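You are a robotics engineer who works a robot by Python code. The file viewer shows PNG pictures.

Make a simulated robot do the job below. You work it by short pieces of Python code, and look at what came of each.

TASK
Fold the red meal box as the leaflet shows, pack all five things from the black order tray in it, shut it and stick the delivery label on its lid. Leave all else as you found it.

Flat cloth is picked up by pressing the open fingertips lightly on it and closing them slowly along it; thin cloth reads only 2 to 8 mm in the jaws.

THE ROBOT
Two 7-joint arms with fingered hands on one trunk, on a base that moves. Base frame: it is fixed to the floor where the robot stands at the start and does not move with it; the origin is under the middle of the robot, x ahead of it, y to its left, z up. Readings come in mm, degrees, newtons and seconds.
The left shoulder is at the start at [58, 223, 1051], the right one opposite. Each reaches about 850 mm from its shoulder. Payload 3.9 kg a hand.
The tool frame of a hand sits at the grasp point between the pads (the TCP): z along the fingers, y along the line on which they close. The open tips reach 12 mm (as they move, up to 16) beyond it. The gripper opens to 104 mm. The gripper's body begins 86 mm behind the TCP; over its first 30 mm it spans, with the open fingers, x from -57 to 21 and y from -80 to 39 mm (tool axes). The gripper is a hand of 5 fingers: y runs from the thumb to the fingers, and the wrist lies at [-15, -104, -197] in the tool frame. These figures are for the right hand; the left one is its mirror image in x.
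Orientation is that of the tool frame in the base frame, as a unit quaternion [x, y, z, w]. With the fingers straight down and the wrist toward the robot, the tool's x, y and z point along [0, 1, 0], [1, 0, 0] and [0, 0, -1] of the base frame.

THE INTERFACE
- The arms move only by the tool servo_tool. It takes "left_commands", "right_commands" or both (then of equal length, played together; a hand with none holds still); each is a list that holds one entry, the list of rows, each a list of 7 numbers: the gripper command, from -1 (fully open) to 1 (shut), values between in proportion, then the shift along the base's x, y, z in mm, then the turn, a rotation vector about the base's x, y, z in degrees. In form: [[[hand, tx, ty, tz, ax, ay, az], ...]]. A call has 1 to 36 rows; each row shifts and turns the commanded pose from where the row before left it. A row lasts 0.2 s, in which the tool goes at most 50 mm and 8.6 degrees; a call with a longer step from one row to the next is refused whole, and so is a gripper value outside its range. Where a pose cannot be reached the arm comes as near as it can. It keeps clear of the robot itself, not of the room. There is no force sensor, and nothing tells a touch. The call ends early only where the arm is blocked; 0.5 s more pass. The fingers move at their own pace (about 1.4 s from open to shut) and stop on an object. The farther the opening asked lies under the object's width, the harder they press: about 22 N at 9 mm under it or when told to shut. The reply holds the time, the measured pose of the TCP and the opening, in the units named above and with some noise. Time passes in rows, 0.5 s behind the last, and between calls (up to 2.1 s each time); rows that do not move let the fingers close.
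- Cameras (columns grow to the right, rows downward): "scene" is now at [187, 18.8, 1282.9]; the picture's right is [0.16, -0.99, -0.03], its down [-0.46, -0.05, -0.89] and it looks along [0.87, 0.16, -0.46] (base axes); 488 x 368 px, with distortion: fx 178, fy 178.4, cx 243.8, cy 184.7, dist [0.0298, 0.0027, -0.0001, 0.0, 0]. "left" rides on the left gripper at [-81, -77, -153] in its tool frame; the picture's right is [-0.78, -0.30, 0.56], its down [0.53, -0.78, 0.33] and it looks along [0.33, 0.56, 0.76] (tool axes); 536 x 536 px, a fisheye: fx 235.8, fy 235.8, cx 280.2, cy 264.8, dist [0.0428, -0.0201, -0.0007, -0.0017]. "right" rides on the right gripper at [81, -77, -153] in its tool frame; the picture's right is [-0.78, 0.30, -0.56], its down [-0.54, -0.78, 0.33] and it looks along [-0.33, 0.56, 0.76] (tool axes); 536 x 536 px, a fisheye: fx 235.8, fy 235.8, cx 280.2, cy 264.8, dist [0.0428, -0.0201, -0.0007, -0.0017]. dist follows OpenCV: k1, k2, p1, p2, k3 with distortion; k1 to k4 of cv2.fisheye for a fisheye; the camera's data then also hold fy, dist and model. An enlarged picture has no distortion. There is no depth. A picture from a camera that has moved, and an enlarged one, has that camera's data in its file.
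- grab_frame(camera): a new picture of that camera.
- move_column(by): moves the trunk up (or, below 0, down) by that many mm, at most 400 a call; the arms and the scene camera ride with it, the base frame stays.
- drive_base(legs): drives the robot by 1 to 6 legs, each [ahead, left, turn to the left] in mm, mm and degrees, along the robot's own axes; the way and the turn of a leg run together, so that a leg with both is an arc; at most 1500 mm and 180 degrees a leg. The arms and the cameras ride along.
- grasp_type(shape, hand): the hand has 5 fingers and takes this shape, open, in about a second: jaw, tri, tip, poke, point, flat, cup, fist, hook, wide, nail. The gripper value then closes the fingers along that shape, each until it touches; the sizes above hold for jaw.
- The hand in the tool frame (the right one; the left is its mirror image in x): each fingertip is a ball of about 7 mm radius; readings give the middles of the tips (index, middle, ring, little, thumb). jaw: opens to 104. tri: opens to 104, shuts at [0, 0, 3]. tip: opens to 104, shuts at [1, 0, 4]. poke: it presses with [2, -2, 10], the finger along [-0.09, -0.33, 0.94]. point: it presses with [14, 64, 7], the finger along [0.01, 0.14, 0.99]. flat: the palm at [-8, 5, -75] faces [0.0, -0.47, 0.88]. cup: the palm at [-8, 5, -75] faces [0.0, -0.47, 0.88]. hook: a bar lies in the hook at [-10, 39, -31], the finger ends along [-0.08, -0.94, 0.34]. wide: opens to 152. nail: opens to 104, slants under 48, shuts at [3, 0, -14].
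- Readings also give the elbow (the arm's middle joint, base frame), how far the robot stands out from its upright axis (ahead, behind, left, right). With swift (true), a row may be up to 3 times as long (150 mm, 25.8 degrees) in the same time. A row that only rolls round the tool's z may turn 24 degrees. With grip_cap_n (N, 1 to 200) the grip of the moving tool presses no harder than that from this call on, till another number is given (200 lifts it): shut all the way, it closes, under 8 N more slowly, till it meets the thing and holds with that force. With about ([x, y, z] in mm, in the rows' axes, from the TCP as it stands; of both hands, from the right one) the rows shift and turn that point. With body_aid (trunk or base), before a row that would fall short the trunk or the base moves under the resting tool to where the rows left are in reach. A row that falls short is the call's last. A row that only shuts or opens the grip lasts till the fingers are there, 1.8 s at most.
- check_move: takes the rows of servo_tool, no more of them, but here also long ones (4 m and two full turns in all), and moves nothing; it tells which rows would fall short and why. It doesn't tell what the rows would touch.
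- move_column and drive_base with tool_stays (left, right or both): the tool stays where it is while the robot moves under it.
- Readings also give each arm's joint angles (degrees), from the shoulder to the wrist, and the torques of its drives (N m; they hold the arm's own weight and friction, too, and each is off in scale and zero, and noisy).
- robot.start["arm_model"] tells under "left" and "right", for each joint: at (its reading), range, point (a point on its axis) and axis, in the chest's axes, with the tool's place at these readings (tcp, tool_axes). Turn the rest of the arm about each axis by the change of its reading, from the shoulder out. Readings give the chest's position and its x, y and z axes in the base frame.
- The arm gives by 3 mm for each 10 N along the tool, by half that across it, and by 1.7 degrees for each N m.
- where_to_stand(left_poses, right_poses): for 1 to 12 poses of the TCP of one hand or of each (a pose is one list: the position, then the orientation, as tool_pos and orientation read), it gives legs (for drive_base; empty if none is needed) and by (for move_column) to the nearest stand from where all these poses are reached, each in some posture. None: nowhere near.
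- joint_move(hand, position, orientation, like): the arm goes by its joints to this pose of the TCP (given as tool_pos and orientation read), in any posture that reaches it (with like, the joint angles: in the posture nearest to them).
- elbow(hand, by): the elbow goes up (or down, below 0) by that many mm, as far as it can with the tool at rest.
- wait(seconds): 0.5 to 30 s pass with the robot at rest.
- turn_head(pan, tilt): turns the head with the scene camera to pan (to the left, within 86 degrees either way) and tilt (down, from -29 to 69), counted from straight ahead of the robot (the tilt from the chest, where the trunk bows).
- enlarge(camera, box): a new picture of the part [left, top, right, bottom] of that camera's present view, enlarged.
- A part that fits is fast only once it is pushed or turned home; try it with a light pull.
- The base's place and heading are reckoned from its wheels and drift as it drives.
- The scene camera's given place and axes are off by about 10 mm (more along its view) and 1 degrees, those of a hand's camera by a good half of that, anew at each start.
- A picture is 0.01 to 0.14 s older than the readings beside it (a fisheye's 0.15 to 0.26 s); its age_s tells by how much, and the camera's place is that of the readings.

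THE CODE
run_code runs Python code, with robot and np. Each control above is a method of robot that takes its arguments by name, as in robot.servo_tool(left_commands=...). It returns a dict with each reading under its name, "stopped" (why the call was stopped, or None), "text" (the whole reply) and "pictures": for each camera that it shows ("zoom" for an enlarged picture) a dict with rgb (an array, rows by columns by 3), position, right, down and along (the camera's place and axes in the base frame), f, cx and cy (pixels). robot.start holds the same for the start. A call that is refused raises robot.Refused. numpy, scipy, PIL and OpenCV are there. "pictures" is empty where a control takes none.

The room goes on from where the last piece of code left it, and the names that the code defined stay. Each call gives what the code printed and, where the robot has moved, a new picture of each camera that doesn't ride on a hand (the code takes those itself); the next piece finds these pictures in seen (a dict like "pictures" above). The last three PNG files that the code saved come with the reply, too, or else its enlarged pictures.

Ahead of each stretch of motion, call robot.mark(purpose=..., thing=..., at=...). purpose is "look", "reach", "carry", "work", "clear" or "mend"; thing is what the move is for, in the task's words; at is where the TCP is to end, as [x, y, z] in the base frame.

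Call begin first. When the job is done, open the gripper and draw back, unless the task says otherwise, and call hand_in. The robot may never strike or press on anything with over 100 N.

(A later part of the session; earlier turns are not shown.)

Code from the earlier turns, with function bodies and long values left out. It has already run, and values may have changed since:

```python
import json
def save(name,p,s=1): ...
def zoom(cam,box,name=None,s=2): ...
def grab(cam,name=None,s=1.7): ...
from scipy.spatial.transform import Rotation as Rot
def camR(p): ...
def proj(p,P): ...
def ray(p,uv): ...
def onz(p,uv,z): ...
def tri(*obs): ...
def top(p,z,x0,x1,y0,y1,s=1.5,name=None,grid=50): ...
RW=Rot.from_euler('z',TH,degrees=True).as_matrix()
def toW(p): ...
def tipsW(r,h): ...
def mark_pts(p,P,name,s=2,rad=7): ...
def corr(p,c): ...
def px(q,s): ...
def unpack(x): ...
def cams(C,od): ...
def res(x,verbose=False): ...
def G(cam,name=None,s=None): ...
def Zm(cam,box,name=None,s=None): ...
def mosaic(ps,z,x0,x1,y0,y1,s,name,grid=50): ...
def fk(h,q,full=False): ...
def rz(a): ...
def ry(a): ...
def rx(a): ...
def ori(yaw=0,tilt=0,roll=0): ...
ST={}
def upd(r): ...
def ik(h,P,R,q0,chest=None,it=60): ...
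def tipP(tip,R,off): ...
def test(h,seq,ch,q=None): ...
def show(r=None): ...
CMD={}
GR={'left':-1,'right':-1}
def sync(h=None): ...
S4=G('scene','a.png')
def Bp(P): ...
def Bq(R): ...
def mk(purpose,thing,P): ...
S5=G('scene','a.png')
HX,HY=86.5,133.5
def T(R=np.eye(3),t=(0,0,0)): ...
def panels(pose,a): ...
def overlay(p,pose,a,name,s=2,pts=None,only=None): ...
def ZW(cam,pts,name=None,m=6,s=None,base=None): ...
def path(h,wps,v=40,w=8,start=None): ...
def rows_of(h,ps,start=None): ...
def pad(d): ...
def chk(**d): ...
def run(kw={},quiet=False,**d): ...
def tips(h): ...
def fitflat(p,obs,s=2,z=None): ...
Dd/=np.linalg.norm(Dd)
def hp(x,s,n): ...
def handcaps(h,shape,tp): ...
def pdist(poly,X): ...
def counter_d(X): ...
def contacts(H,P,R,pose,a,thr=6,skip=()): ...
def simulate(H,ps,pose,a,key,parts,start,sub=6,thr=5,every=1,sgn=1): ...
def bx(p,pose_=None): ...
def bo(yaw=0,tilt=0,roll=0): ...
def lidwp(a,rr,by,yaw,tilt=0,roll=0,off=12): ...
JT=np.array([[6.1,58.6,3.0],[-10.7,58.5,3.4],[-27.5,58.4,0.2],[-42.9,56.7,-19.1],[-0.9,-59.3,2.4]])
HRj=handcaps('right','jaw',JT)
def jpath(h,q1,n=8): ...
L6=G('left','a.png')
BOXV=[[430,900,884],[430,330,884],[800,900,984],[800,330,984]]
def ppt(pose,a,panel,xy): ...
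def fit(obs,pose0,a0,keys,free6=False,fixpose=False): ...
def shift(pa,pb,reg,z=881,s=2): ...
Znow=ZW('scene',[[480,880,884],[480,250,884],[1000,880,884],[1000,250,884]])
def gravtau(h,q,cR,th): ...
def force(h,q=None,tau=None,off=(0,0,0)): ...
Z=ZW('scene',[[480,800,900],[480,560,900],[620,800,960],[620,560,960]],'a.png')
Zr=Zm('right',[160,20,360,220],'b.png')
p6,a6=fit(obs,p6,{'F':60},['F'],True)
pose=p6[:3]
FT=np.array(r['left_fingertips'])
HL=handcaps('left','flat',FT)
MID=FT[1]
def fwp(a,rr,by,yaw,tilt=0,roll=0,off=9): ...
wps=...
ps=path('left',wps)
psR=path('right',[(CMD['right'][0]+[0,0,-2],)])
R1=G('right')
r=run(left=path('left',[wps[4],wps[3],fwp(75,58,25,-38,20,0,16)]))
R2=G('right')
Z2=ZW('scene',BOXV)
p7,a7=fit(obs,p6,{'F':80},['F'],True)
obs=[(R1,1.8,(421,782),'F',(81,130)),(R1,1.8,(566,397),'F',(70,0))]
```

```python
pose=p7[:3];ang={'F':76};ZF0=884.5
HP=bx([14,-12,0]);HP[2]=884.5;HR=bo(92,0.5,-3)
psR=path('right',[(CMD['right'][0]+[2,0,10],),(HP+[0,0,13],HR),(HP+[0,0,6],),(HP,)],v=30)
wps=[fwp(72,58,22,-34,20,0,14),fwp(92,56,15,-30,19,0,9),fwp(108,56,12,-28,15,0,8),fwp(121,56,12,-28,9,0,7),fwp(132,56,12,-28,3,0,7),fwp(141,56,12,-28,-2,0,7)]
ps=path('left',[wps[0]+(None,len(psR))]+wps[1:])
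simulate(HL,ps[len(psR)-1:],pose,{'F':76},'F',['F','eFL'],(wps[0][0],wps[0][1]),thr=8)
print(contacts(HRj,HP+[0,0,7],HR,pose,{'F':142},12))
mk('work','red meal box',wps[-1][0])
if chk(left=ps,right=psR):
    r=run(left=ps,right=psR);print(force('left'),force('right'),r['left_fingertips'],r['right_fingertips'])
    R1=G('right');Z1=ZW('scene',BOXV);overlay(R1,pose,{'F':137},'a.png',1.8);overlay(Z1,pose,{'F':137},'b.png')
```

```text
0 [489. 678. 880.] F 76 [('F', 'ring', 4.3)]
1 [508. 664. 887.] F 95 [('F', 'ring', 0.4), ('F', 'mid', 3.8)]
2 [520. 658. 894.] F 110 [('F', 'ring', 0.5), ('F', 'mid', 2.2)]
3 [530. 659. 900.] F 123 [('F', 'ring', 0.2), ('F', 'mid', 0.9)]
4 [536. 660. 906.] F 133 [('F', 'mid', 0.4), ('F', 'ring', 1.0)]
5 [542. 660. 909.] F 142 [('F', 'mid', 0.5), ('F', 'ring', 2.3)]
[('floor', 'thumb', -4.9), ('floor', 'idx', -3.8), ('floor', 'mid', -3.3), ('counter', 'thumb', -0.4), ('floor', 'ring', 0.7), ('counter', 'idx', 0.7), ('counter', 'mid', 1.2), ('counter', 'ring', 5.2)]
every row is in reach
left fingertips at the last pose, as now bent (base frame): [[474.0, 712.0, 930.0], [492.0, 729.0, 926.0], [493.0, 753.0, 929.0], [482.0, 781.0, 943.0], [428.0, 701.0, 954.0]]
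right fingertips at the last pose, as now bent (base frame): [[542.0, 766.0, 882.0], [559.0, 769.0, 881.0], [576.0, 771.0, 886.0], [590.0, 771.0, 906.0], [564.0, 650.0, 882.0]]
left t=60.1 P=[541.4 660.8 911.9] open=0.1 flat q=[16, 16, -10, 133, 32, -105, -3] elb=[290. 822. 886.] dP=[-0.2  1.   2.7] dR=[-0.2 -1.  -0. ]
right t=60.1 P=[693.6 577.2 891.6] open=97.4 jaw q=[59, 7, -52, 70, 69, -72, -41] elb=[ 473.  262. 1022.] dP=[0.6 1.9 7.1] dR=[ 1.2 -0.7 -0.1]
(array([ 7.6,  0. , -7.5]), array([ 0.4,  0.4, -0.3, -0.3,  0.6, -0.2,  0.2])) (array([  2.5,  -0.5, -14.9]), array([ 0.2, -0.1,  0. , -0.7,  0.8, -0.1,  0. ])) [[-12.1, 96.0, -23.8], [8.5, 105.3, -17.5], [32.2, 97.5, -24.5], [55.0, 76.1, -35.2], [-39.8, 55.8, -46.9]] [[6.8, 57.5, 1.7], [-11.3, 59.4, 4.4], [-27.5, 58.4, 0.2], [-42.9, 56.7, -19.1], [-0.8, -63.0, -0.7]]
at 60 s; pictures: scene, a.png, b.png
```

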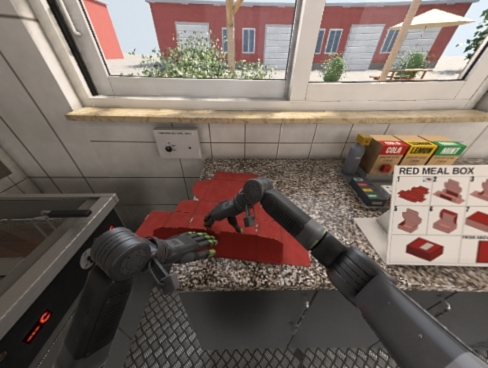

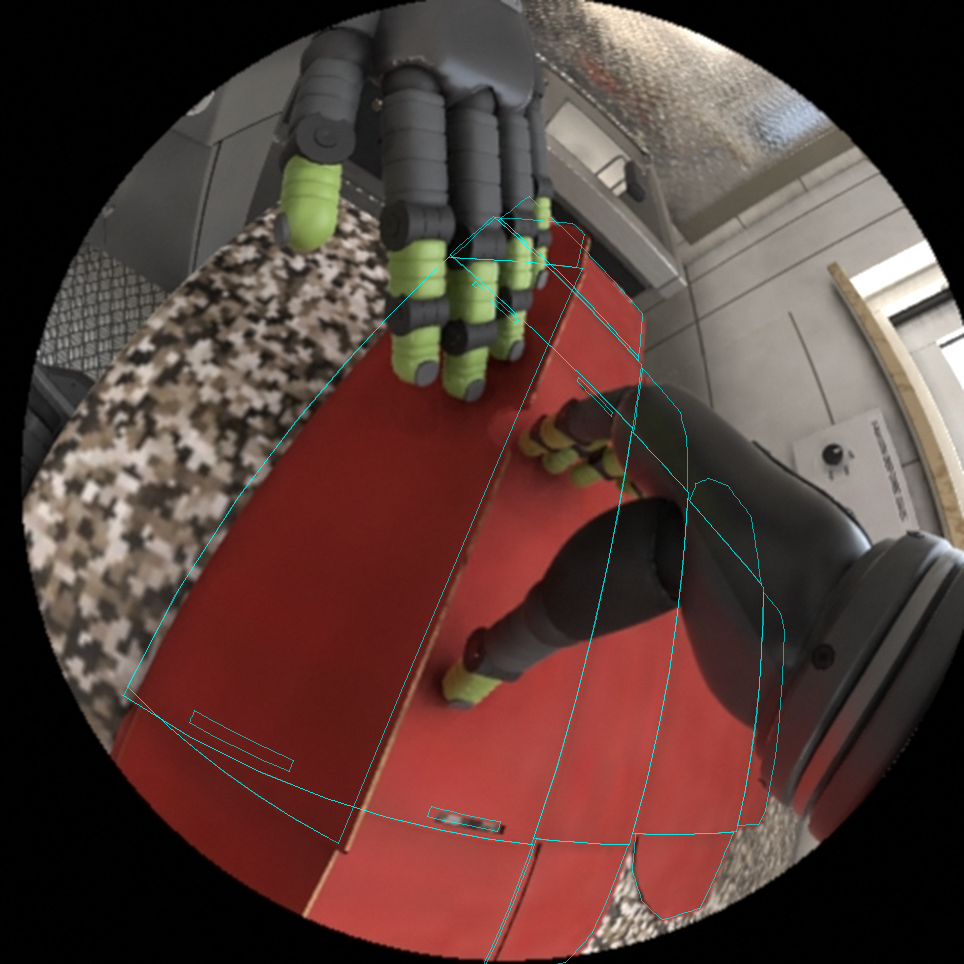

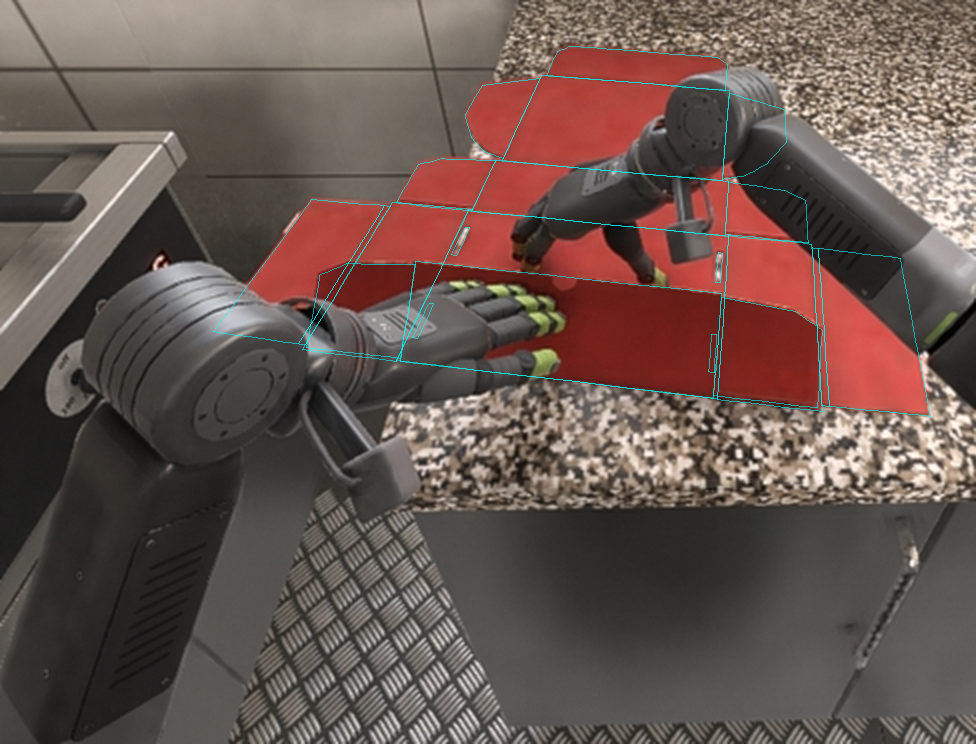

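```python
away=(wps[0][0]+[-12,75,40],bo(-45,18,0))
ps=path('left',[wps[3],wps[1],fwp(78,60,30,-36,20,0,22),away],v=45)
mk('clear','red meal box',away[0])
if chk(left=ps): r=run(left=ps)
R2=G('right');Z2=ZW('scene',BOXV);overlay(R2,pose,{'F':90},'a.png',1.8);overlay(Z2,pose,{'F':90},'b.png')
```

```text
every row is in reach
left fingertips at the last pose, as now bent (base frame): [[364.0, 775.0, 973.0], [386.0, 784.0, 971.0], [394.0, 808.0, 974.0], [389.0, 841.0, 978.0], [312.0, 782.0, 983.0]]
left t=62.5 P=[477.1 754.8 919.5] open=0.1 flat q=[-18, 37, 24, 136, 80, -73, -34] elb=[123. 939. 937.] dP=[-0.3  1.5 -0.9] dR=[-0.  -0.1  0. ]
right t=62.5 P=[694.4 577.7 892.2] open=95.1 jaw q=[60, 7, -53, 70, 69, -73, -41] elb=[ 473.  265. 1023.] dP=[1.3 2.4 7.7] dR=[ 0.8 -0.5 -0.1]
at 63 s; pictures: scene, a.png, b.png
```

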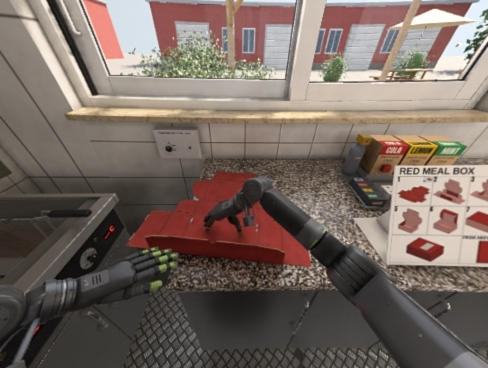

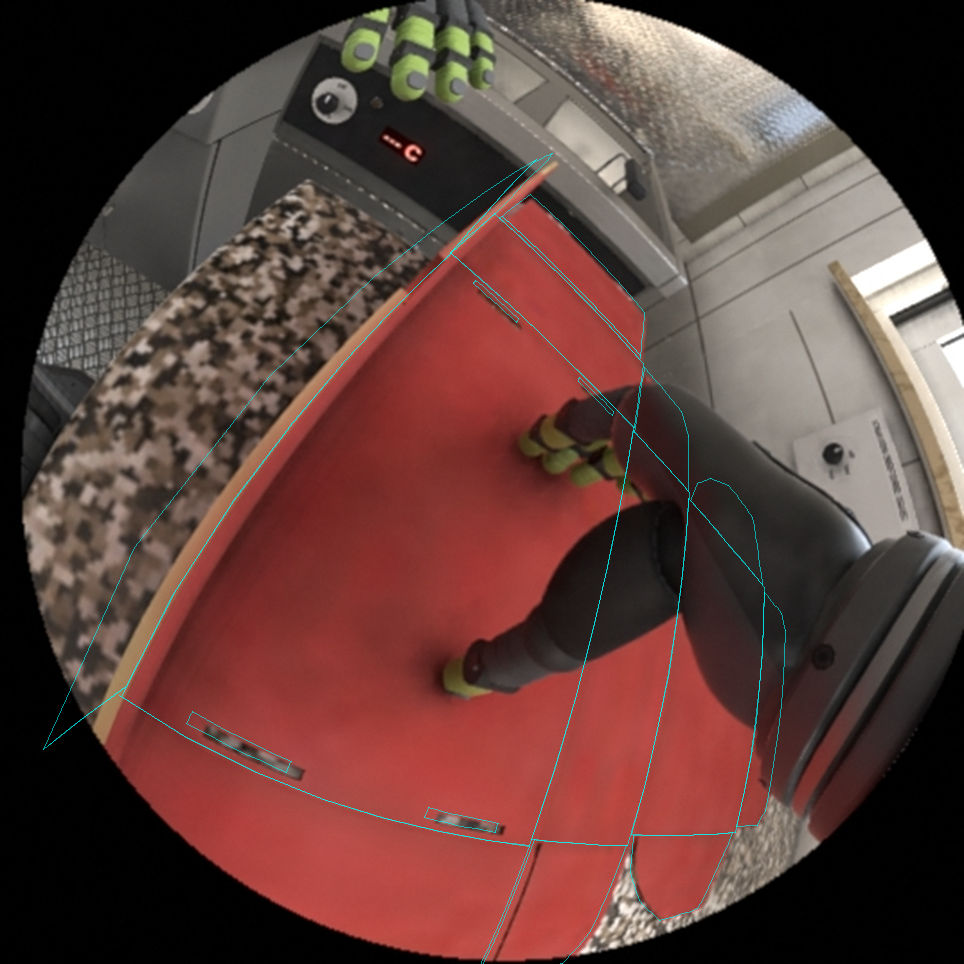

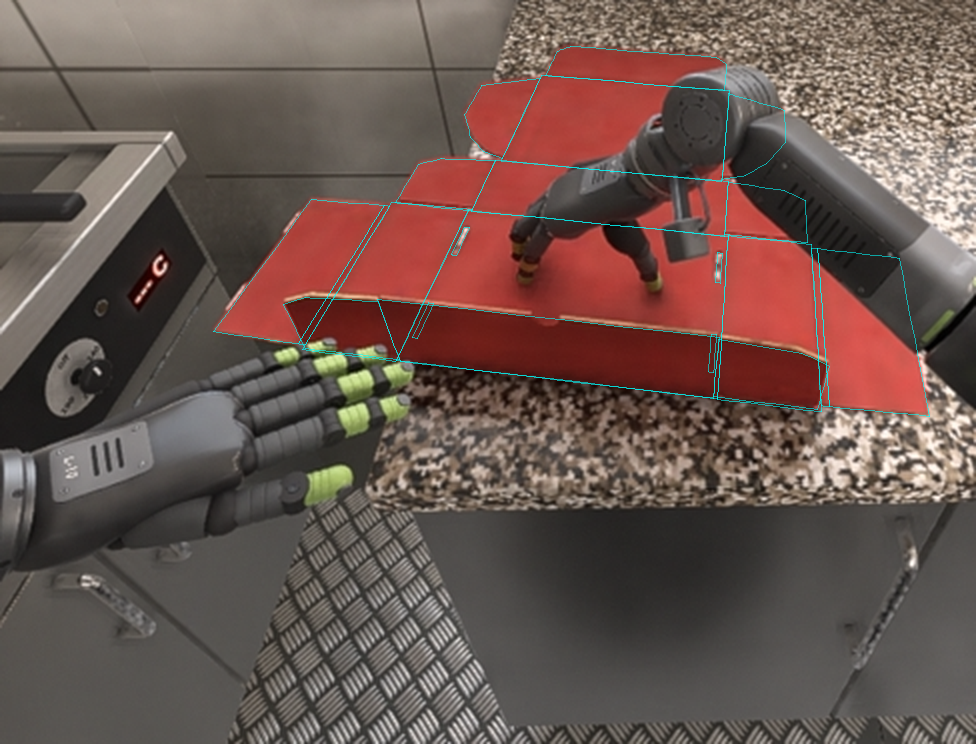

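```python
ang={'F':91}
def tipwp(pW,R,tip): return (tipP(pW,R,tip),R)
Rp=ori(-80,-8,0)
e0=bx([-70,168,45])
print(e0)
wps=[tipwp([560,745,1005],ori(-62,6,0),FT[0]),tipwp(e0+[0,4,55],Rp,FT[0]),tipwp(e0+[0,0,0],Rp,FT[0])]
ps=path('left',wps,v=45)
for P,R,g in ps: print(np.round(P),contacts(HL,P,R,pose,ang,12))
pull=path('left',[tipwp(e0+[-103,-14,0],ori(-72,-8,0),FT[0])],v=22,start=wps[-1])
chk(left=ps+pull)
test('left',[(str(i),w[0],w[1]) for i,w in enumerate(wps+[pull[-1]])],ST['chest'])
```

```text
[630.4 763.8 929.5]
[494. 780. 937.] []
[510. 807. 953.] []
[526. 834. 970.] []
[559. 846. 971.] []
[592. 857. 972.] []
[624. 869. 973.] []
[624. 867. 946.] [('eFL', 'idx', 5.6)]
[624. 865. 918.] [('eFL', 'idx', -1.1)]
every row is in reach
left fingertips at the last pose, as now bent (base frame): [[355.0, 846.0, 929.0], [380.0, 849.0, 923.0], [394.0, 866.0, 929.0], [404.0, 895.0, 944.0], [313.0, 863.0, 957.0]]
0          [  5.  58.  14. 116.  95. -85. -38.] 0.1 0.0 elb [ 217. 1014. 1020.] wr [ 481.  951. 1155.] 366
1          [  49.   52.  -23.   86.   88. -102.  -59.] 0.0 0.0 elb [ 352.  988. 1061.] wr [ 626.  946. 1183.] 487
2          [ 42.  51. -22.  86.  84. -97. -62.] 0.0 0.0 elb [ 340.  982. 1037.] wr [ 626.  942. 1128.] 489
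3          [  9.  67.  -3. 116.  92. -83. -45.] 0.0 0.0 elb [ 223. 1036. 1065.] wr [ 498.  926. 1128.] 370
at 66 s; pictures: scene
```

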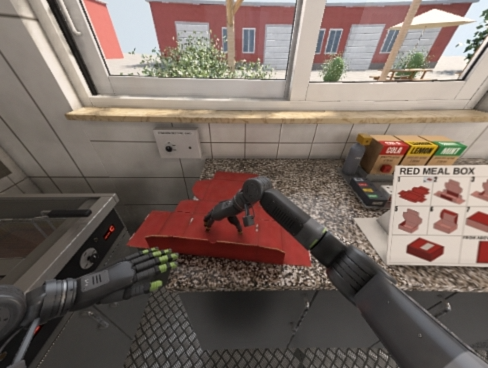

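```python
Rp=ori(-92,-8,0);e0=bx([-68,168,45])
wps=[tipwp([555,745,1005],ori(-66,6,0),FT[0]),tipwp(e0+[0,4,55],Rp,FT[0]),tipwp(e0,Rp,FT[0])]
ps=path('left',wps,v=45)
print([contacts(HL,P,R,pose,ang,6) for P,R,g in ps])
pull=path('left',[tipwp(e0+[-103,-14,0],ori(-80,-8,0),FT[0])],v=18,start=wps[-1])
pp=[627,564,6.4];HPh=bx([-14,-20,0],pp);HPh[2]=904;HRh=ori(6.4+76,1.5,-14)
psR=path('right',[(CMD['right'][0],None,None,len(ps)-2),(CMD['right'][0]+[0,0,18],None,None,2),(HPh,HRh,None,len(pull))])
mk('carry','red meal box',pull[-1][0])
if chk(left=ps+pull,right=psR): r=run(left=ps+pull,right=psR)
Z2=ZW('scene',BOXV);overlay(Z2,pp,ang,'a.png');overlay(G('right'),pp,ang,'b.png',1.8)
```

```text
[[], [], [], [], [], [], [], [], []]
every row is in reach
left fingertips at the last pose, as now bent (base frame): [[358.0, 846.0, 929.0], [383.0, 846.0, 923.0], [400.0, 861.0, 929.0], [413.0, 888.0, 944.0], [318.0, 869.0, 958.0]]
right fingertips at the last pose, as now bent (base frame): [[476.0, 718.0, 902.0], [493.0, 720.0, 904.0], [509.0, 722.0, 912.0], [519.0, 720.0, 934.0], [492.0, 603.0, 901.0]]
left t=70.5 P=[524.3 849.8 917.8] open=96.0 flat q=[25, 73, -24, 111, 99, -79, -54] elb=[ 248. 1044. 1102.] dP=[ 0.9 -0.6 -0.6] dR=[-0.   0.3  0. ]
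right t=70.5 P=[615.3 544.4 903.5] open=97.2 jaw q=[50, 20, -55, 104, 55, -72, -23] elb=[431. 189. 991.] dP=[ 0.   1.8 -0.5] dR=[0.  0.1 0.3]
at 72 s; pictures: scene, a.png, b.png
```

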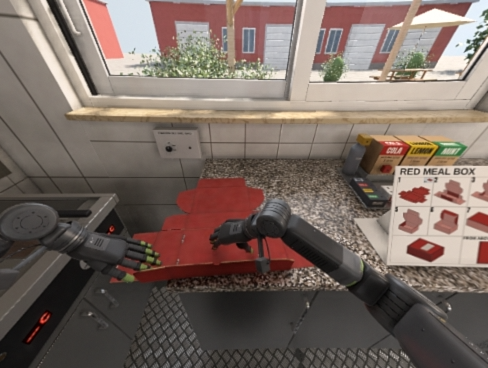

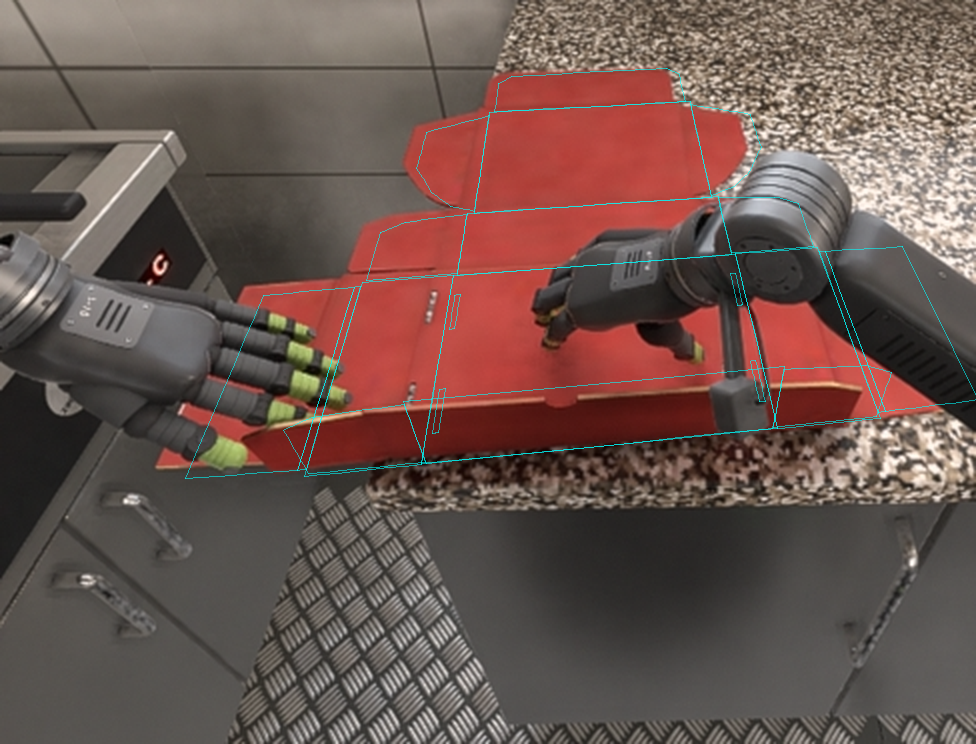

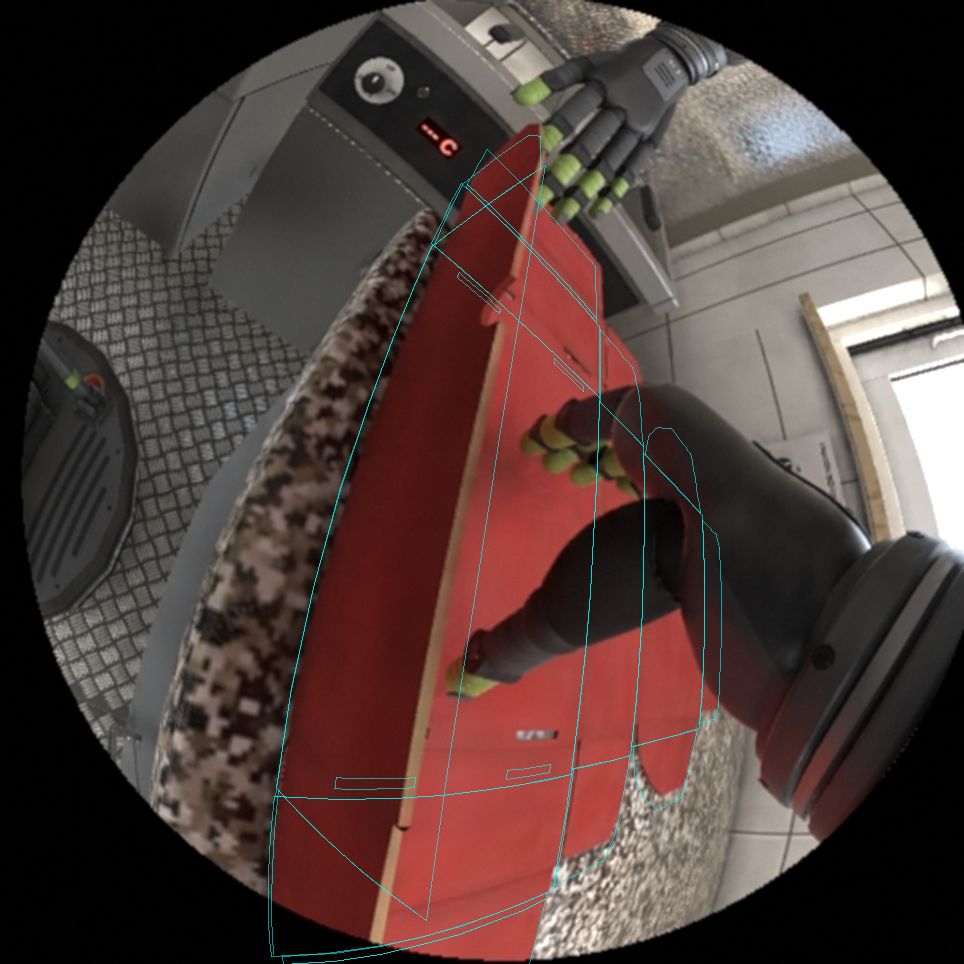

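```python
R2=G('right')
obs=[(Z2,2,(432,305),'floor',(46,126.7)),(Z2,2,(244,286),'IL',(78,-80)),(Z2,2,(156,468),'IL',(78,80)),(Z2,2,(414,126),'wL',(137,70)),(Z2,2,(741,116),'wR',(137,-70)),(Z2,2,(561,407),'F',(70,0)),(Z2,2,(861,391),'eFR',(61,82)),(Z2,2,(243,438),'eFL',(61,-82)),(R2,1.8,(537,735),'floor',(46,-126.7)),(R2,1.8,(410,828),'F',(81,130)),(R2,1.8,(487,317),'F',(70,0))]
p8,a8=fit(obs,pp,{'F':88},['F','eFL'],False)
overlay(Z2,p8,a8,'a.png');pose=p8;print(ST['r']['left_fingertips'])
for q in [(519,0),(470,208),(365,487),(390,500),(900,497)]: print(onz(Z2,px(q,2),882.5))
```

```text
pose [628.1 587.    4.7] {'F': 84.6, 'eFL': -3.9} res [1.3 1.1 2.2 2.9 2.1 3.2 2.2 0.1 1.3 1.9 2.2]
[[-10.7, 96.0, -24.6], [10.3, 106.2, -19.5], [32.2, 97.5, -24.5], [55.0, 76.1, -35.2], [-39.8, 55.8, -46.9]]
[1231.1  737.6  882.5]
[786.9 711.5 882.5]
[510.5 723.2 882.5]
[501.9 702.5 882.5]
[507.3 339.5 882.5]
at 74 s; pictures: a.png
```

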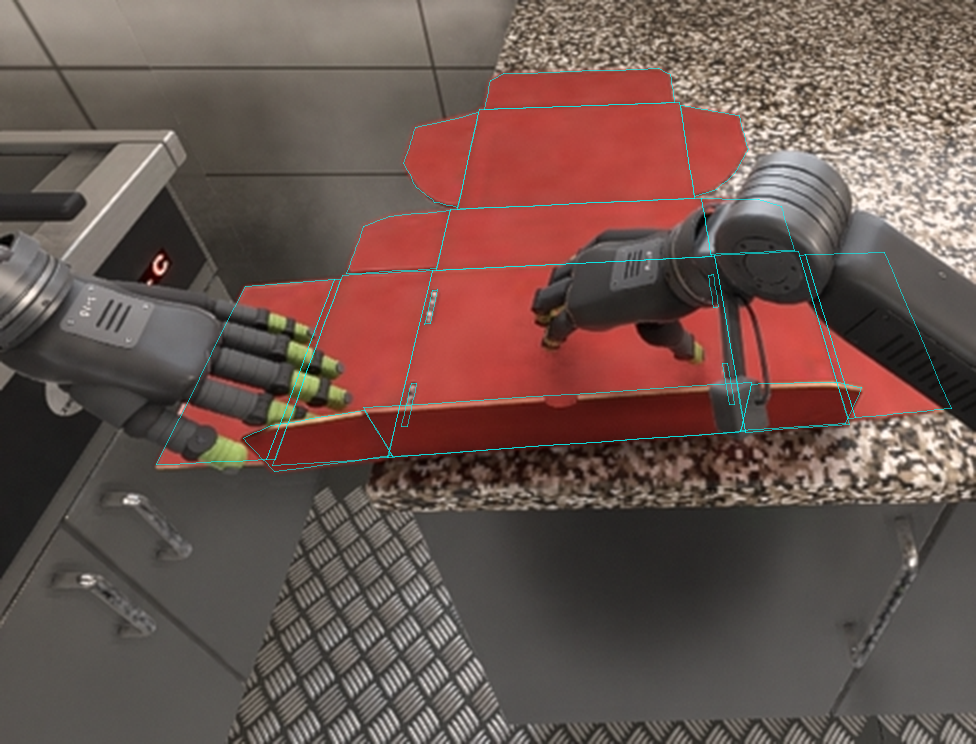

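```python
FT=np.array([[-11.5,97,-24.5],[10.3,106.2,-19.5],[32.2,98,-24.7],[55,76,-35],[-40,55.8,-46.9]]);HL=handcaps('left','flat',FT);MID=FT[1]
def hori(yaw,pitch,rho,h='left'): return rz(yaw+pose[2])@ry(pitch)@rx(-rho if h=='left' else rho)@ori(0,28.1)
def lidwp(a,rr,by,yaw,pitch,rho,off,tip=4):
    c,s=np.cos(np.radians(a)),np.sin(np.radians(a));R=hori(yaw,pitch,rho)
    return (tipP(bx([HX+rr*c+off*s,by,rr*s-off*c]),R,FT[tip]),R)
LW=[lidwp(0,150,225,-58,38,70,36),lidwp(0,168,172,-58,38,70,36),lidwp(12,168,170,-60,36,72,26),lidwp(26,168,168,-64,33,76,22),lidwp(40,165,160,-70,30,80,20),lidwp(55,160,148,-77,27,84,18),lidwp(70,150,140,-84,25,86,16),lidwp(85,138,138,-90,24,84,14),lidwp(99,128,138,-93,23,78,14),lidwp(112,122,138,-94,22,70,14),lidwp(124,120,138,-94,22,60,14),lidwp(135,120,138,-94,22,50,14)]
ps=path('left',LW[1:],start=LW[0],w=8.4);simulate(HL,ps,pose,{'F':88},'B',['wL','lid','B','eBL'],LW[0],thr=8)
chB=(np.array([152+39+25,512+30,1056.]),ry(9.7))
test('left',[(str(i),w[0],w[1]) for i,w in enumerate(LW)],chB,[59,24,-17,40,57,-74,-56])
HPh=bx([-16,-20,0]);HPh[2]=892
for yw,ro in((76,-14),(70,-20),(60,-15)):
  for B_ in(125,135): print(yw,ro,B_,[c for c in contacts(HRj,HPh,bo(yw,1.5,ro),pose,{'F':88,'B':B_},4) if c[0] not in('floor','counter')])
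```

```text
0 [781. 822. 817.] B 0 []
1 [792. 797. 817.] B 0 [('wL', 'thumb', 7.3)]
2 [793. 796. 840.] B 6 [('wL', 'thumb', 1.1)]
3 [795. 794. 862.] B 13 [('wL', 'thumb', 0.2)]
4 [790. 793. 885.] B 22 [('wL', 'thumb', 1.4)]
5 [785. 792. 907.] B 29 [('wL', 'thumb', 0.3)]
6 [775. 788. 926.] B 36 [('wL', 'thumb', 0.5)]
7 [765. 785. 945.] B 44 [('wL', 'thumb', 1.3)]
8 [750. 780. 960.] B 52 [('wL', 'thumb', 1.1)]
9 [734. 774. 976.] B 60 [('wL', 'thumb', 1.8)]
10 [716. 772. 983.] B 66 [('wL', 'thumb', 0.6)]
11 [697. 770. 991.] B 73 [('wL', 'thumb', 1.5)]
12 [662. 772. 989.] B 85 [('wL', 'thumb', 0.4)]
13 [638. 775. 975.] B 97 [('lid', 'idx', 0.5), ('wL', 'thumb', 1.2), ('B', 'mid', 1.8), ('B', 'idx', 1.9), ('wL', 'idx', 2.7), ('eBL', 'mid', 5.6), ('B', 'ring', 5.9), ('eBL', 'ring', 7.0)]
14 [629. 776. 966.] B 106 [('B', 'mid', 0.4), ('lid', 'idx', 1.4), ('B', 'idx', 1.6), ('B', 'ring', 3.5), ('wL', 'idx', 4.8), ('eBL', 'ring', 5.5), ('eBL', 'mid', 6.2), ('eBL', 'lit', 6.9), ('wL', 'thumb', 7.4)]
15 [620. 776. 957.] B 118 [('B', 'mid', 0.2), ('B', 'ring', 1.4), ('eBL', 'lit', 3.9), ('B', 'idx', 4.4), ('lid', 'idx', 4.4), ('eBL', 'ring', 4.6), ('eBL', 'mid', 7.9)]
16 [614. 777. 948.] B 126 [('B', 'mid', 0.1), ('B', 'ring', 0.5), ('eBL', 'lit', 2.9), ('eBL', 'ring', 4.7), ('B', 'idx', 6.0), ('lid', 'idx', 6.0)]
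17 [608. 777. 938.] B 136 [('B', 'ring', 0.2), ('B', 'mid', 1.2), ('eBL', 'lit', 1.8), ('eBL', 'ring', 5.3)]
18 [605. 778. 930.] B 144 [('B', 'ring', 0.2), ('eBL', 'lit', 1.4), ('B', 'mid', 1.9), ('eBL', 'ring', 6.1), ('B', 'lit', 7.1)]
19 [601. 778. 921.] B 151 [('B', 'ring', 0.1), ('eBL', 'lit', 0.8), ('B', 'mid', 2.6), ('B', 'lit', 5.0), ('eBL', 'ring', 7.0)]
0          [  68.   29.   -6.   40.   69. -108.   -0.] 0.0 0.0 elb [509. 921. 917.] wr [ 792. 1024.  954.] 605
1          [  69.   24.   -7.   40.   67. -104.    3.] 0.1 0.0 elb [523. 895. 916.] wr [814. 973. 954.] 606
2          [  73.   24.   -7.   40.   70. -107.    6.] 0.0 0.0 elb [532. 896. 936.] wr [819. 976. 991.] 607
3          [  76.   25.   -6.   40.   74. -112.   10.] 0.0 0.0 elb [535. 898. 949.] wr [ 818.  981. 1021.] 605
4          [  77.   26.  -10.   43.   85. -115.   15.] 0.2 0.0 elb [533. 906. 954.] wr [ 814.  980. 1043.] 600
5          [  76.   30.  -19.   50.  102. -115.   22.] 0.2 0.1 elb [523. 925. 953.] wr [ 804.  971. 1058.] 588
6          [  74.   35.  -24.   58.  115. -115.   25.] 0.1 0.0 elb [509. 943. 948.] wr [ 789.  961. 1064.] 570
7          [  72.   39.  -29.   65.  123. -115.   23.] 0.1 0.0 elb [494. 961. 946.] wr [ 774.  952. 1063.] 553
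8          [  69.   41.  -29.   71.  124. -115.   17.] 0.1 0.0 elb [481. 971. 936.] wr [ 758.  945. 1057.] 536
9          [  65.   42.  -26.   77.  122. -115.   11.] 0.0 0.0 elb [469. 977. 923.] wr [ 740.  939. 1053.] 517
10         [  61.   43.  -23.   83.  119. -114.    3.] 0.0 0.0 elb [458. 980. 912.] wr [ 722.  932. 1054.] 498
11         [  58.   43.  -20.   89.  114. -114.   -4.] 0.0 0.0 elb [449. 982. 901.] wr [ 705.  925. 1054.] 479
76 -14 125 [('tuck', 'wrist', -32.1), ('lid', 'wrist', -30.5), ('wR', 'wrist', -26.3), ('lid', 'palm', -7.5), ('lid', 'lit', -1.8)]
76 -14 135 [('lid', 'wrist', -32.8), ('tuck', 'wrist', -22.8), ('wR', 'wrist', -20.0), ('lid', 'palm', -16.2), ('lid', 'ring', -9.0), ('lid', 'lit', -8.8), ('lid', 'cam', -8.5), ('B', 'lit', -5.8)]
70 -20 125 [('tuck', 'wrist', -6.1), ('lid', 'palm', -2.9), ('lid', 'wrist', -2.4), ('lid', 'lit', 3.0)]
70 -20 135 [('tuck', 'wrist', -45.3), ('lid', 'wrist', -43.1), ('lid', 'palm', -18.6), ('wR', 'wrist', -15.3), ('lid', 'lit', -9.4), ('B', 'lit', -5.8), ('lid', 'ring', -5.7)]
60 -15 125 [('lid', 'palm', -9.2), ('tuck', 'wrist', -9.1), ('lid', 'wrist', -4.8), ('lid', 'lit', -2.3), ('B', 'lit', -0.1)]
60 -15 135 [('lid', 'wrist', -42.3), ('tuck', 'wrist', -42.1), ('lid', 'palm', -18.6), ('lid', 'ring', -10.7), ('B', 'lit', -8.4), ('wR', 'wrist', -8.1), ('lid', 'lit', -4.8), ('B', 'ring', -2.0), ('lid', 'mid', 1.6), ('lid', 'cam', 2.3)]
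at 74 s; pictures: none, as the robot has not moved
```

```python
LW=[lidwp(0,135,222,-50,36,62,38),lidwp(0,162,174,-50,36,62,38),lidwp(12,162,172,-52,33,62,27),lidwp(26,162,170,-56,29,64,23),lidwp(40,160,163,-61,25,66,22),lidwp(55,156,152,-66,21,68,21),lidwp(70,148,143,-72,18,70,19),lidwp(85,136,138,-77,16,72,16),lidwp(98,124,136,-80,16,72,12),lidwp(108,116,136,-80,18,66,13),lidwp(118,112,136,-79,20,58,15),lidwp(126,112,136,-78,20,50,16)]
ps=path('left',LW[1:],start=LW[0],w=8.4);simulate(HL,ps,pose,{'F':88},'B',['wL','lid','B'],LW[0],thr=8)
chB=(np.array([152+53+20,545,1122.]),ry(6))
test('left',[(str(i),w[0],w[1]) for i,w in enumerate(LW)],chB,[70,40,-35,60,80,-85,-20])
for b_,yw,ro in((-16,76,-25),(-22,80,-25),(-25,85,-25)):
  HPh=bx([b_,-20,0]);HPh[2]=892
  for B_ in(125,135): print(b_,yw,ro,B_,[c for c in contacts(HRj,HPh,bo(yw,1.5,ro),pose,{'F':88,'B':B_},4) if c[0] not in('floor','counter')])
```

```text
0 [774. 818. 808.] B 0 []
1 [789. 796. 808.] B 0 []
2 [791. 795. 829.] B 4 [('wL', 'thumb', 0.7)]
3 [793. 795. 850.] B 13 [('wL', 'thumb', 1.4)]
4 [790. 794. 870.] B 20 [('wL', 'thumb', 0.7)]
5 [787. 793. 891.] B 28 [('wL', 'thumb', 0.2)]
6 [771. 786. 924.] B 43 [('wL', 'thumb', 1.1)]
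7 [757. 779. 938.] B 51 [('wL', 'thumb', 0.2)]
8 [743. 773. 952.] B 60 [('wL', 'thumb', 1.6)]
9 [725. 769. 960.] B 67 [('wL', 'thumb', 1.0)]
10 [708. 764. 968.] B 74 [('wL', 'thumb', 0.2)]
11 [668. 758. 969.] B 88 [('wL', 'thumb', 0.7)]
12 [637. 757. 960.] B 100 [('wL', 'thumb', 0.1)]
13 [624. 760. 946.] B 109 [('wL', 'thumb', 0.3)]
14 [616. 764. 934.] B 117 [('wL', 'thumb', 1.5), ('B', 'idx', 6.3), ('eBL', 'idx', 6.8), ('lid', 'idx', 7.1), ('B', 'mid', 7.4)]
15 [611. 766. 924.] B 123 [('wL', 'thumb', 0.5), ('B', 'idx', 3.5), ('eBL', 'idx', 4.9), ('lid', 'idx', 5.0), ('B', 'mid', 5.1), ('wL', 'idx', 6.0), ('eBL', 'mid', 7.0), ('lid', 'thumb', 7.7), ('B', 'ring', 7.9)]
0          [ 51.  41. -28.  57.  94. -85.   1.] 0.0 0.0 elb [454. 977. 953.] wr [ 755. 1011.  954.] 574
1          [ 56.  35. -31.  52.  91. -83.   3.] 0.1 0.0 elb [483. 947. 955.] wr [786. 966. 954.] 583
2          [ 58.  36. -30.  54.  93. -86.   3.] 0.0 0.0 elb [489. 950. 967.] wr [791. 970. 989.] 580
3          [ 60.  36. -28.  55.  96. -90.   3.] 0.0 0.0 elb [491. 954. 975.] wr [ 791.  978. 1016.] 578
4          [ 60.  37. -26.  58. 101. -93.   4.] 0.0 0.0 elb [489. 957. 977.] wr [ 786.  979. 1036.] 570
5          [ 57.  38. -23.  65. 106. -96.   6.] 0.0 0.0 elb [480. 963. 970.] wr [ 772.  973. 1049.] 554
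6          [ 54.  39. -21.  71. 111. -98.   8.] 0.0 0.0 elb [467. 969. 960.] wr [ 756.  966. 1052.] 536
7          [ 49.  41. -19.  78. 116. -99.  10.] 0.0 0.0 elb [447. 977. 947.] wr [ 734.  959. 1044.] 514
8          [ 44.  43. -18.  84. 118. -99.  10.] 0.0 0.0 elb [427. 986. 937.] wr [ 712.  954. 1034.] 494
9          [ 41.  45. -17.  89. 116. -99.   6.] 0.0 0.0 elb [416. 994. 937.] wr [ 698.  950. 1039.] 479
10         [ 40.  47. -16.  93. 112. -97.   2.] 0.0 0.0 elb [ 406. 1001.  939.] wr [ 683.  945. 1048.] 462
11         [ 37.  48. -15.  97. 109. -96.  -3.] 0.0 0.0 elb [ 396. 1006.  937.] wr [ 668.  941. 1052.] 446
-16 76 -25 125 [('tuck', 'wrist', 2.1), ('lid', 'palm', 4.0)]
-16 76 -25 135 [('tuck', 'wrist', -45.1), ('lid', 'wrist', -35.8), ('wR', 'wrist', -17.3), ('lid', 'palm', -16.5), ('lid', 'lit', -10.3), ('B', 'lit', 0.3), ('lid', 'ring', 0.5)]
-22 80 -25 125 [('tuck', 'wrist', 1.7)]
-22 80 -25 135 [('tuck', 'wrist', -45.4), ('lid', 'wrist', -35.4), ('wR', 'wrist', -21.2), ('lid', 'palm', -13.6), ('lid', 'lit', -8.6)]
-25 85 -25 125 [('tuck', 'wrist', -2.5), ('lid', 'wrist', -0.2), ('wR', 'wrist', 2.3)]
-25 85 -25 135 [('tuck', 'wrist', -45.8), ('lid', 'wrist', -39.8), ('wR', 'wrist', -28.7), ('lid', 'palm', -11.9), ('lid', 'lit', -5.7)]
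at 74 s; pictures: none, as the robot has not moved
```

```python
print(tri((L6,px((477,574),1.7)),(S5,px((180,427),2)),(S4,px((138,405),2))))
print(tri((L6,px((418,603),1.7)),(S5,px((92,427),2)),(S4,px((52,406),2))))
print(tri((L6,px((467,497),1.7)),(S5,px((232,390),2)),(S4,px((195,374),2))))
HAND=[np.array([405,1057,923.]),np.array([715,1065,923.])]
d0=LW[1][1]@Dd
pre=(LW[1][0]-105*d0+[0,-8,0],LW[1][1])
mid=(np.array([655,868,975.]),hori(-62,34,35))
up=(CMD['left'][0]+[25,5,65],hori(-78,36,8))
ps=path('left',[up,mid,(pre[0]+[-10,0,55],pre[1]),pre,LW[1]],v=45)
for P,R,g in ps: print(np.round(P),np.round(P+R@[15,-104,-197]),contacts(HL,P,R,pose,{'F':88},14))
```

```text
(array([ 738.4, 1057.1,  927.9]), [4.0, 0.5, 4.4])
(array([ 728.2, 1180.3,  938.1]), [7.7, 5.7, 2.7])
(array([ 869. , 1048.5,  903.8]), [0.6, 3.4, 3.2])
[536. 853. 951.] [ 541.  933. 1159.] []
[548. 855. 983.] [ 557.  939. 1190.] []
[570. 858. 982.] [ 582.  951. 1184.] []
[591. 860. 980.] [ 607.  963. 1178.] []
[612. 863. 978.] [ 630.  975. 1171.] []
[634. 865. 977.] [ 651.  986. 1164.] []
[655. 868. 975.] [ 671.  998. 1156.] []
[668. 864. 965.] [ 683. 1003. 1139.] []
[681. 860. 955.] [ 693. 1008. 1122.] []
[694. 856. 945.] [ 702. 1012. 1105.] []
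[706. 852. 935.] [ 710. 1015. 1087.] []
[719. 848. 925.] [ 716. 1018. 1070.] []
[724. 848. 897.] [ 721. 1018. 1043.] []
[729. 848. 870.] [ 726. 1018. 1015.] []
[749. 831. 849.] [ 746. 1000.  994.] []
[769. 813. 829.] [766. 983. 974.] [('wL', 'thumb', 8.4)]
[789. 796. 808.] [786. 965. 953.] [('wL', 'thumb', 11.9)]
at 74 s; pictures: none, as the robot has not moved
```

```python
mk('reach','red meal box',CMD['left'][0])
r=robot.drive_base(legs=[[53,30,0]],tool_stays='both');upd(r);show();print(ST['chest'][0],r['robot x, y, heading'])
r=robot.move_column(by=-65,tool_stays='both');upd(r);show();print(ST['chest'][0],np.degrees(Rot.from_matrix(ST['chest'][1]).as_rotvec()))
Z2=ZW('scene',BOXV);overlay(Z2,pose,{'F':86},'a.png');overlay(G('right'),pose,{'F':86},'b.png',1.8)
```

```text
left t=76.3 P=[522.2 850.5 919.4] open=0.0 flat q=[14, 84, -21, 124, 102, -66, -49] elb=[ 268. 1089. 1151.] dP=[-1.2  0.2  1. ] dR=[-0.   0.2  0. ]
right t=76.3 P=[614.6 543.7 904.2] open=97.2 jaw q=[45, 28, -54, 118, 54, -74, -18] elb=[456. 182. 981.] dP=[-0.7  1.1  0.2] dR=[-0.   0.1  0.4]
[ 203.4  543.1 1189.3] [104.7, 574.6, 12.2]
STOPPED the arm was blocked; the commanded pose is now the measured one
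left t=78.3 P=[524.4 851.2 919.7] open=0.0 flat q=[19, 94, -16, 128, 114, -66, -49] elb=[ 268. 1092. 1150.] dP=[1.  0.8 1.3] dR=[0.1 0.2 0. ]
right t=78.3 P=[615.9 543.2 905.8] open=97.2 jaw q=[54, 26, -50, 123, 58, -83, -12] elb=[496. 188. 939.] dP=[0.6 0.6 1.8] dR=[-0.   0.1  0.4]
[ 217.7  542.7 1128.1] [-0.1  4.6  0. ]
at 80 s; pictures: scene, a.png, b.png
```

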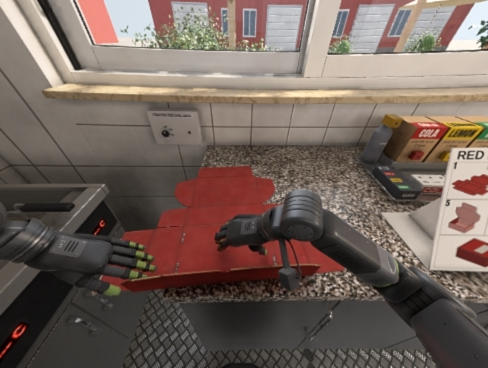

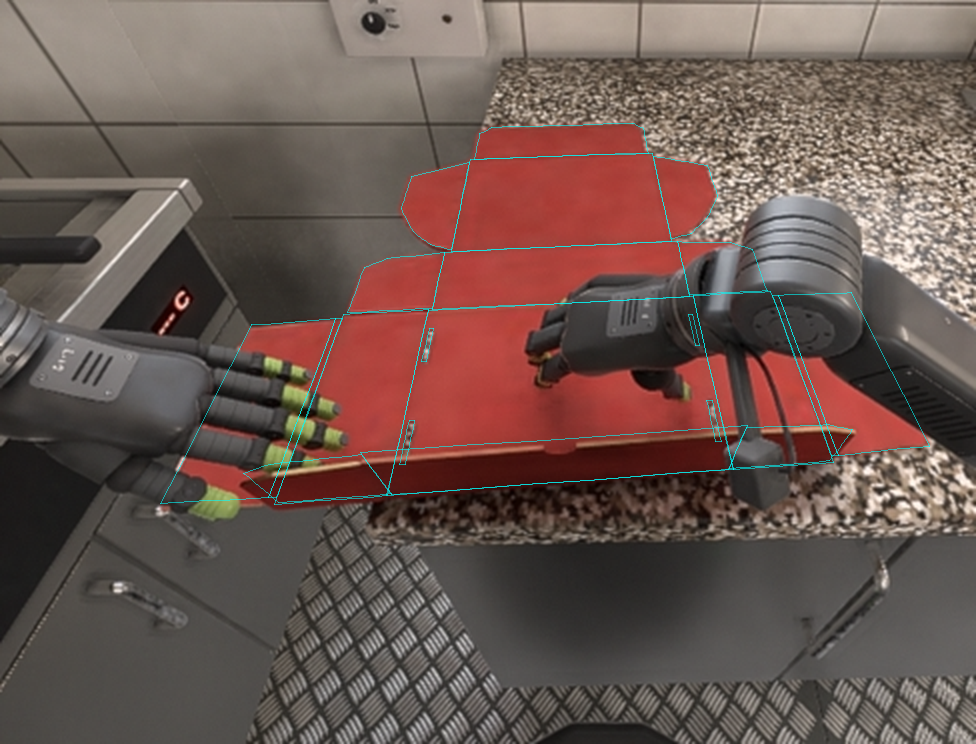

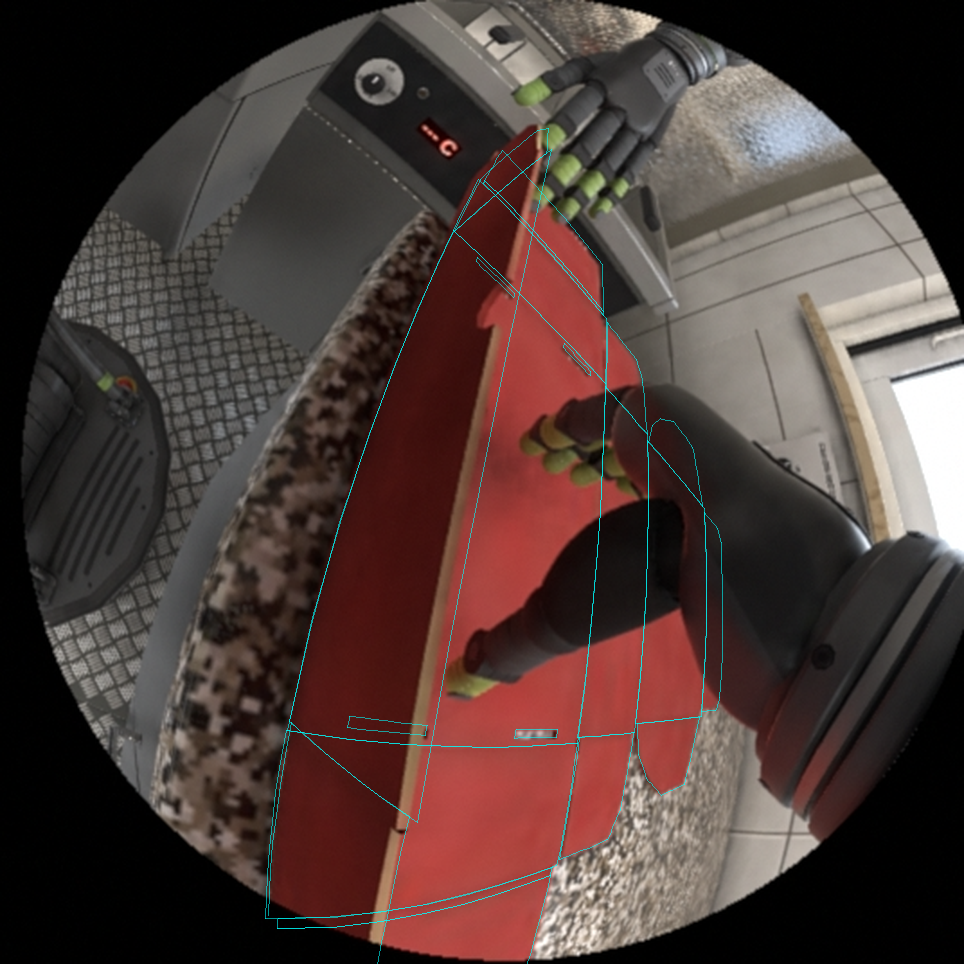

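```python
sync()
mk('mend','right elbow clear of the counter',CMD['right'][0])
r=robot.elbow(hand='right',by=110);upd(r);show();print(r['stands out'])
def cmdcheck(h):
    t=robot.check_move(**{h+'_commands':[[[GR[h],0,0,0,0,0,0]]]})['text']
    T_=np.array(json.loads(t[t.index('[['):t.index(']]')+2]));P,R=CMD[h]
    return np.round((T_@RW-(P+np.array(ST['r'][h+'_fingertips'])@R.T)).mean(0),1)
print(cmdcheck('left'),cmdcheck('right'))
```

```text
left t=81.3 P=[524.3 851.  919.2] open=0.0 flat q=[19, 94, -16, 128, 114, -66, -49] elb=[ 268. 1092. 1150.] dP=[-0.1 -0.2 -0.5] dR=[-0.1  0.1  0. ]
right t=81.3 P=[613.6 543.7 903.7] open=97.2 jaw q=[78, 36, -77, 124, 66, -61, 0] elb=[ 523.  142. 1047.] dP=[-2.3  0.5 -2.1] dR=[-0.1  0.  -0.2]
[443.0, 398.0, 621.0, 467.0]
[-0.1 -0.3 -0.7] [-0.4  0.3 -2. ]
at 82 s; pictures: scene
```

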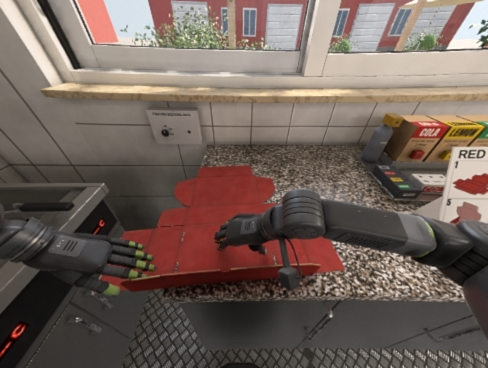

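```python
def resync(h):
    sync(h);CMD[h]=(CMD[h][0]+cmdcheck(h),CMD[h][1])
CMD['left']=(CMD['left'][0]+[-.1,-.3,-.7],CMD['left'][1]);CMD['right']=(CMD['right'][0]+[-.4,.3,-2],CMD['right'][1])
JC=(JT[0]+JT[4])/2
def holder(b_,by,yaw,roll,z):
    tilt=np.degrees(np.arcsin((7*np.sin(np.radians(-roll))+.6)/118/np.cos(np.radians(roll))));R=bo(yaw,tilt,roll)
    c=bx([b_,by,0]);c[2]=z;return (tipP(c,R,JC),R)
H0=holder(-16,-8,80,-12,882.5)
psR=path('right',[(H0[0]+[0,0,16],H0[1]),(H0[0]+[0,0,8],),H0+(None,2)],v=25)
psL=path('left',[up,mid,(pre[0]+[-10,0,55],pre[1]),pre],v=45)
mk('reach','red meal box',pre[0])
full=psL+path('left',LW[1:],start=pre,w=8.4)
if chk(left=full,right=psR): r=run(left=psL,right=psR);print(force('right'),r['left_fingertips'],tips('right'))
Z2=ZW('scene',[[480,950,800],[480,330,884],[1000,950,984],[1000,330,984]]);overlay(Z2,pose,{'F':86},'a.png',pts=tips('left'));overlay(G('right'),pose,{'F':86},'b.png',1.8);overlay(G('left'),pose,{'F':86},'c.png',1.8,pts=tips('left'))
```

```text
every row is in reach
left fingertips at the last pose, as now bent (base frame): [[515.0, 824.0, 949.0], [530.0, 827.0, 928.0], [535.0, 846.0, 916.0], [534.0, 879.0, 908.0], [482.0, 846.0, 985.0]]
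right fingertips at the last pose, as now bent (base frame): [[466.0, 752.0, 883.0], [483.0, 755.0, 885.0], [499.0, 756.0, 892.0], [510.0, 755.0, 914.0], [486.0, 636.0, 883.0]]
left t=85.5 P=[729.3 849.2 872. ] open=0.0 flat q=[49, 49, -28, 69, 99, -87, 9] elb=[ 424. 1008.  975.] dP=[-0.1  1.1  2.1] dR=[-0.1 -0.2 -0.1]
right t=85.5 P=[613.9 579.5 890.7] open=101.5 jaw q=[77, 30, -78, 119, 66, -61, 0] elb=[ 540.  173. 1041.] dP=[-0.9  1.8  5. ] dR=[ 0.6 -0.4  0.2]
(array([  3.4,  -3.7, -14.6]), array([ 0.3,  0.2, -0.3, -0.2,  0.8,  0.7,  0. ])) [[-12.1, 95.5, -25.3], [10.3, 106.2, -19.5], [32.2, 97.5, -24.5], [55.0, 76.1, -35.2], [-39.8, 55.8, -46.9]] [[612.8 635.  887.1]
 [631.1 637.9 890.8]
 [645.7 635.3 898. ]
 [656.4 632.  920.1]
 [608.8 520.1 888.3]]
at 86 s; pictures: scene, a.png, b.png, c.png
```

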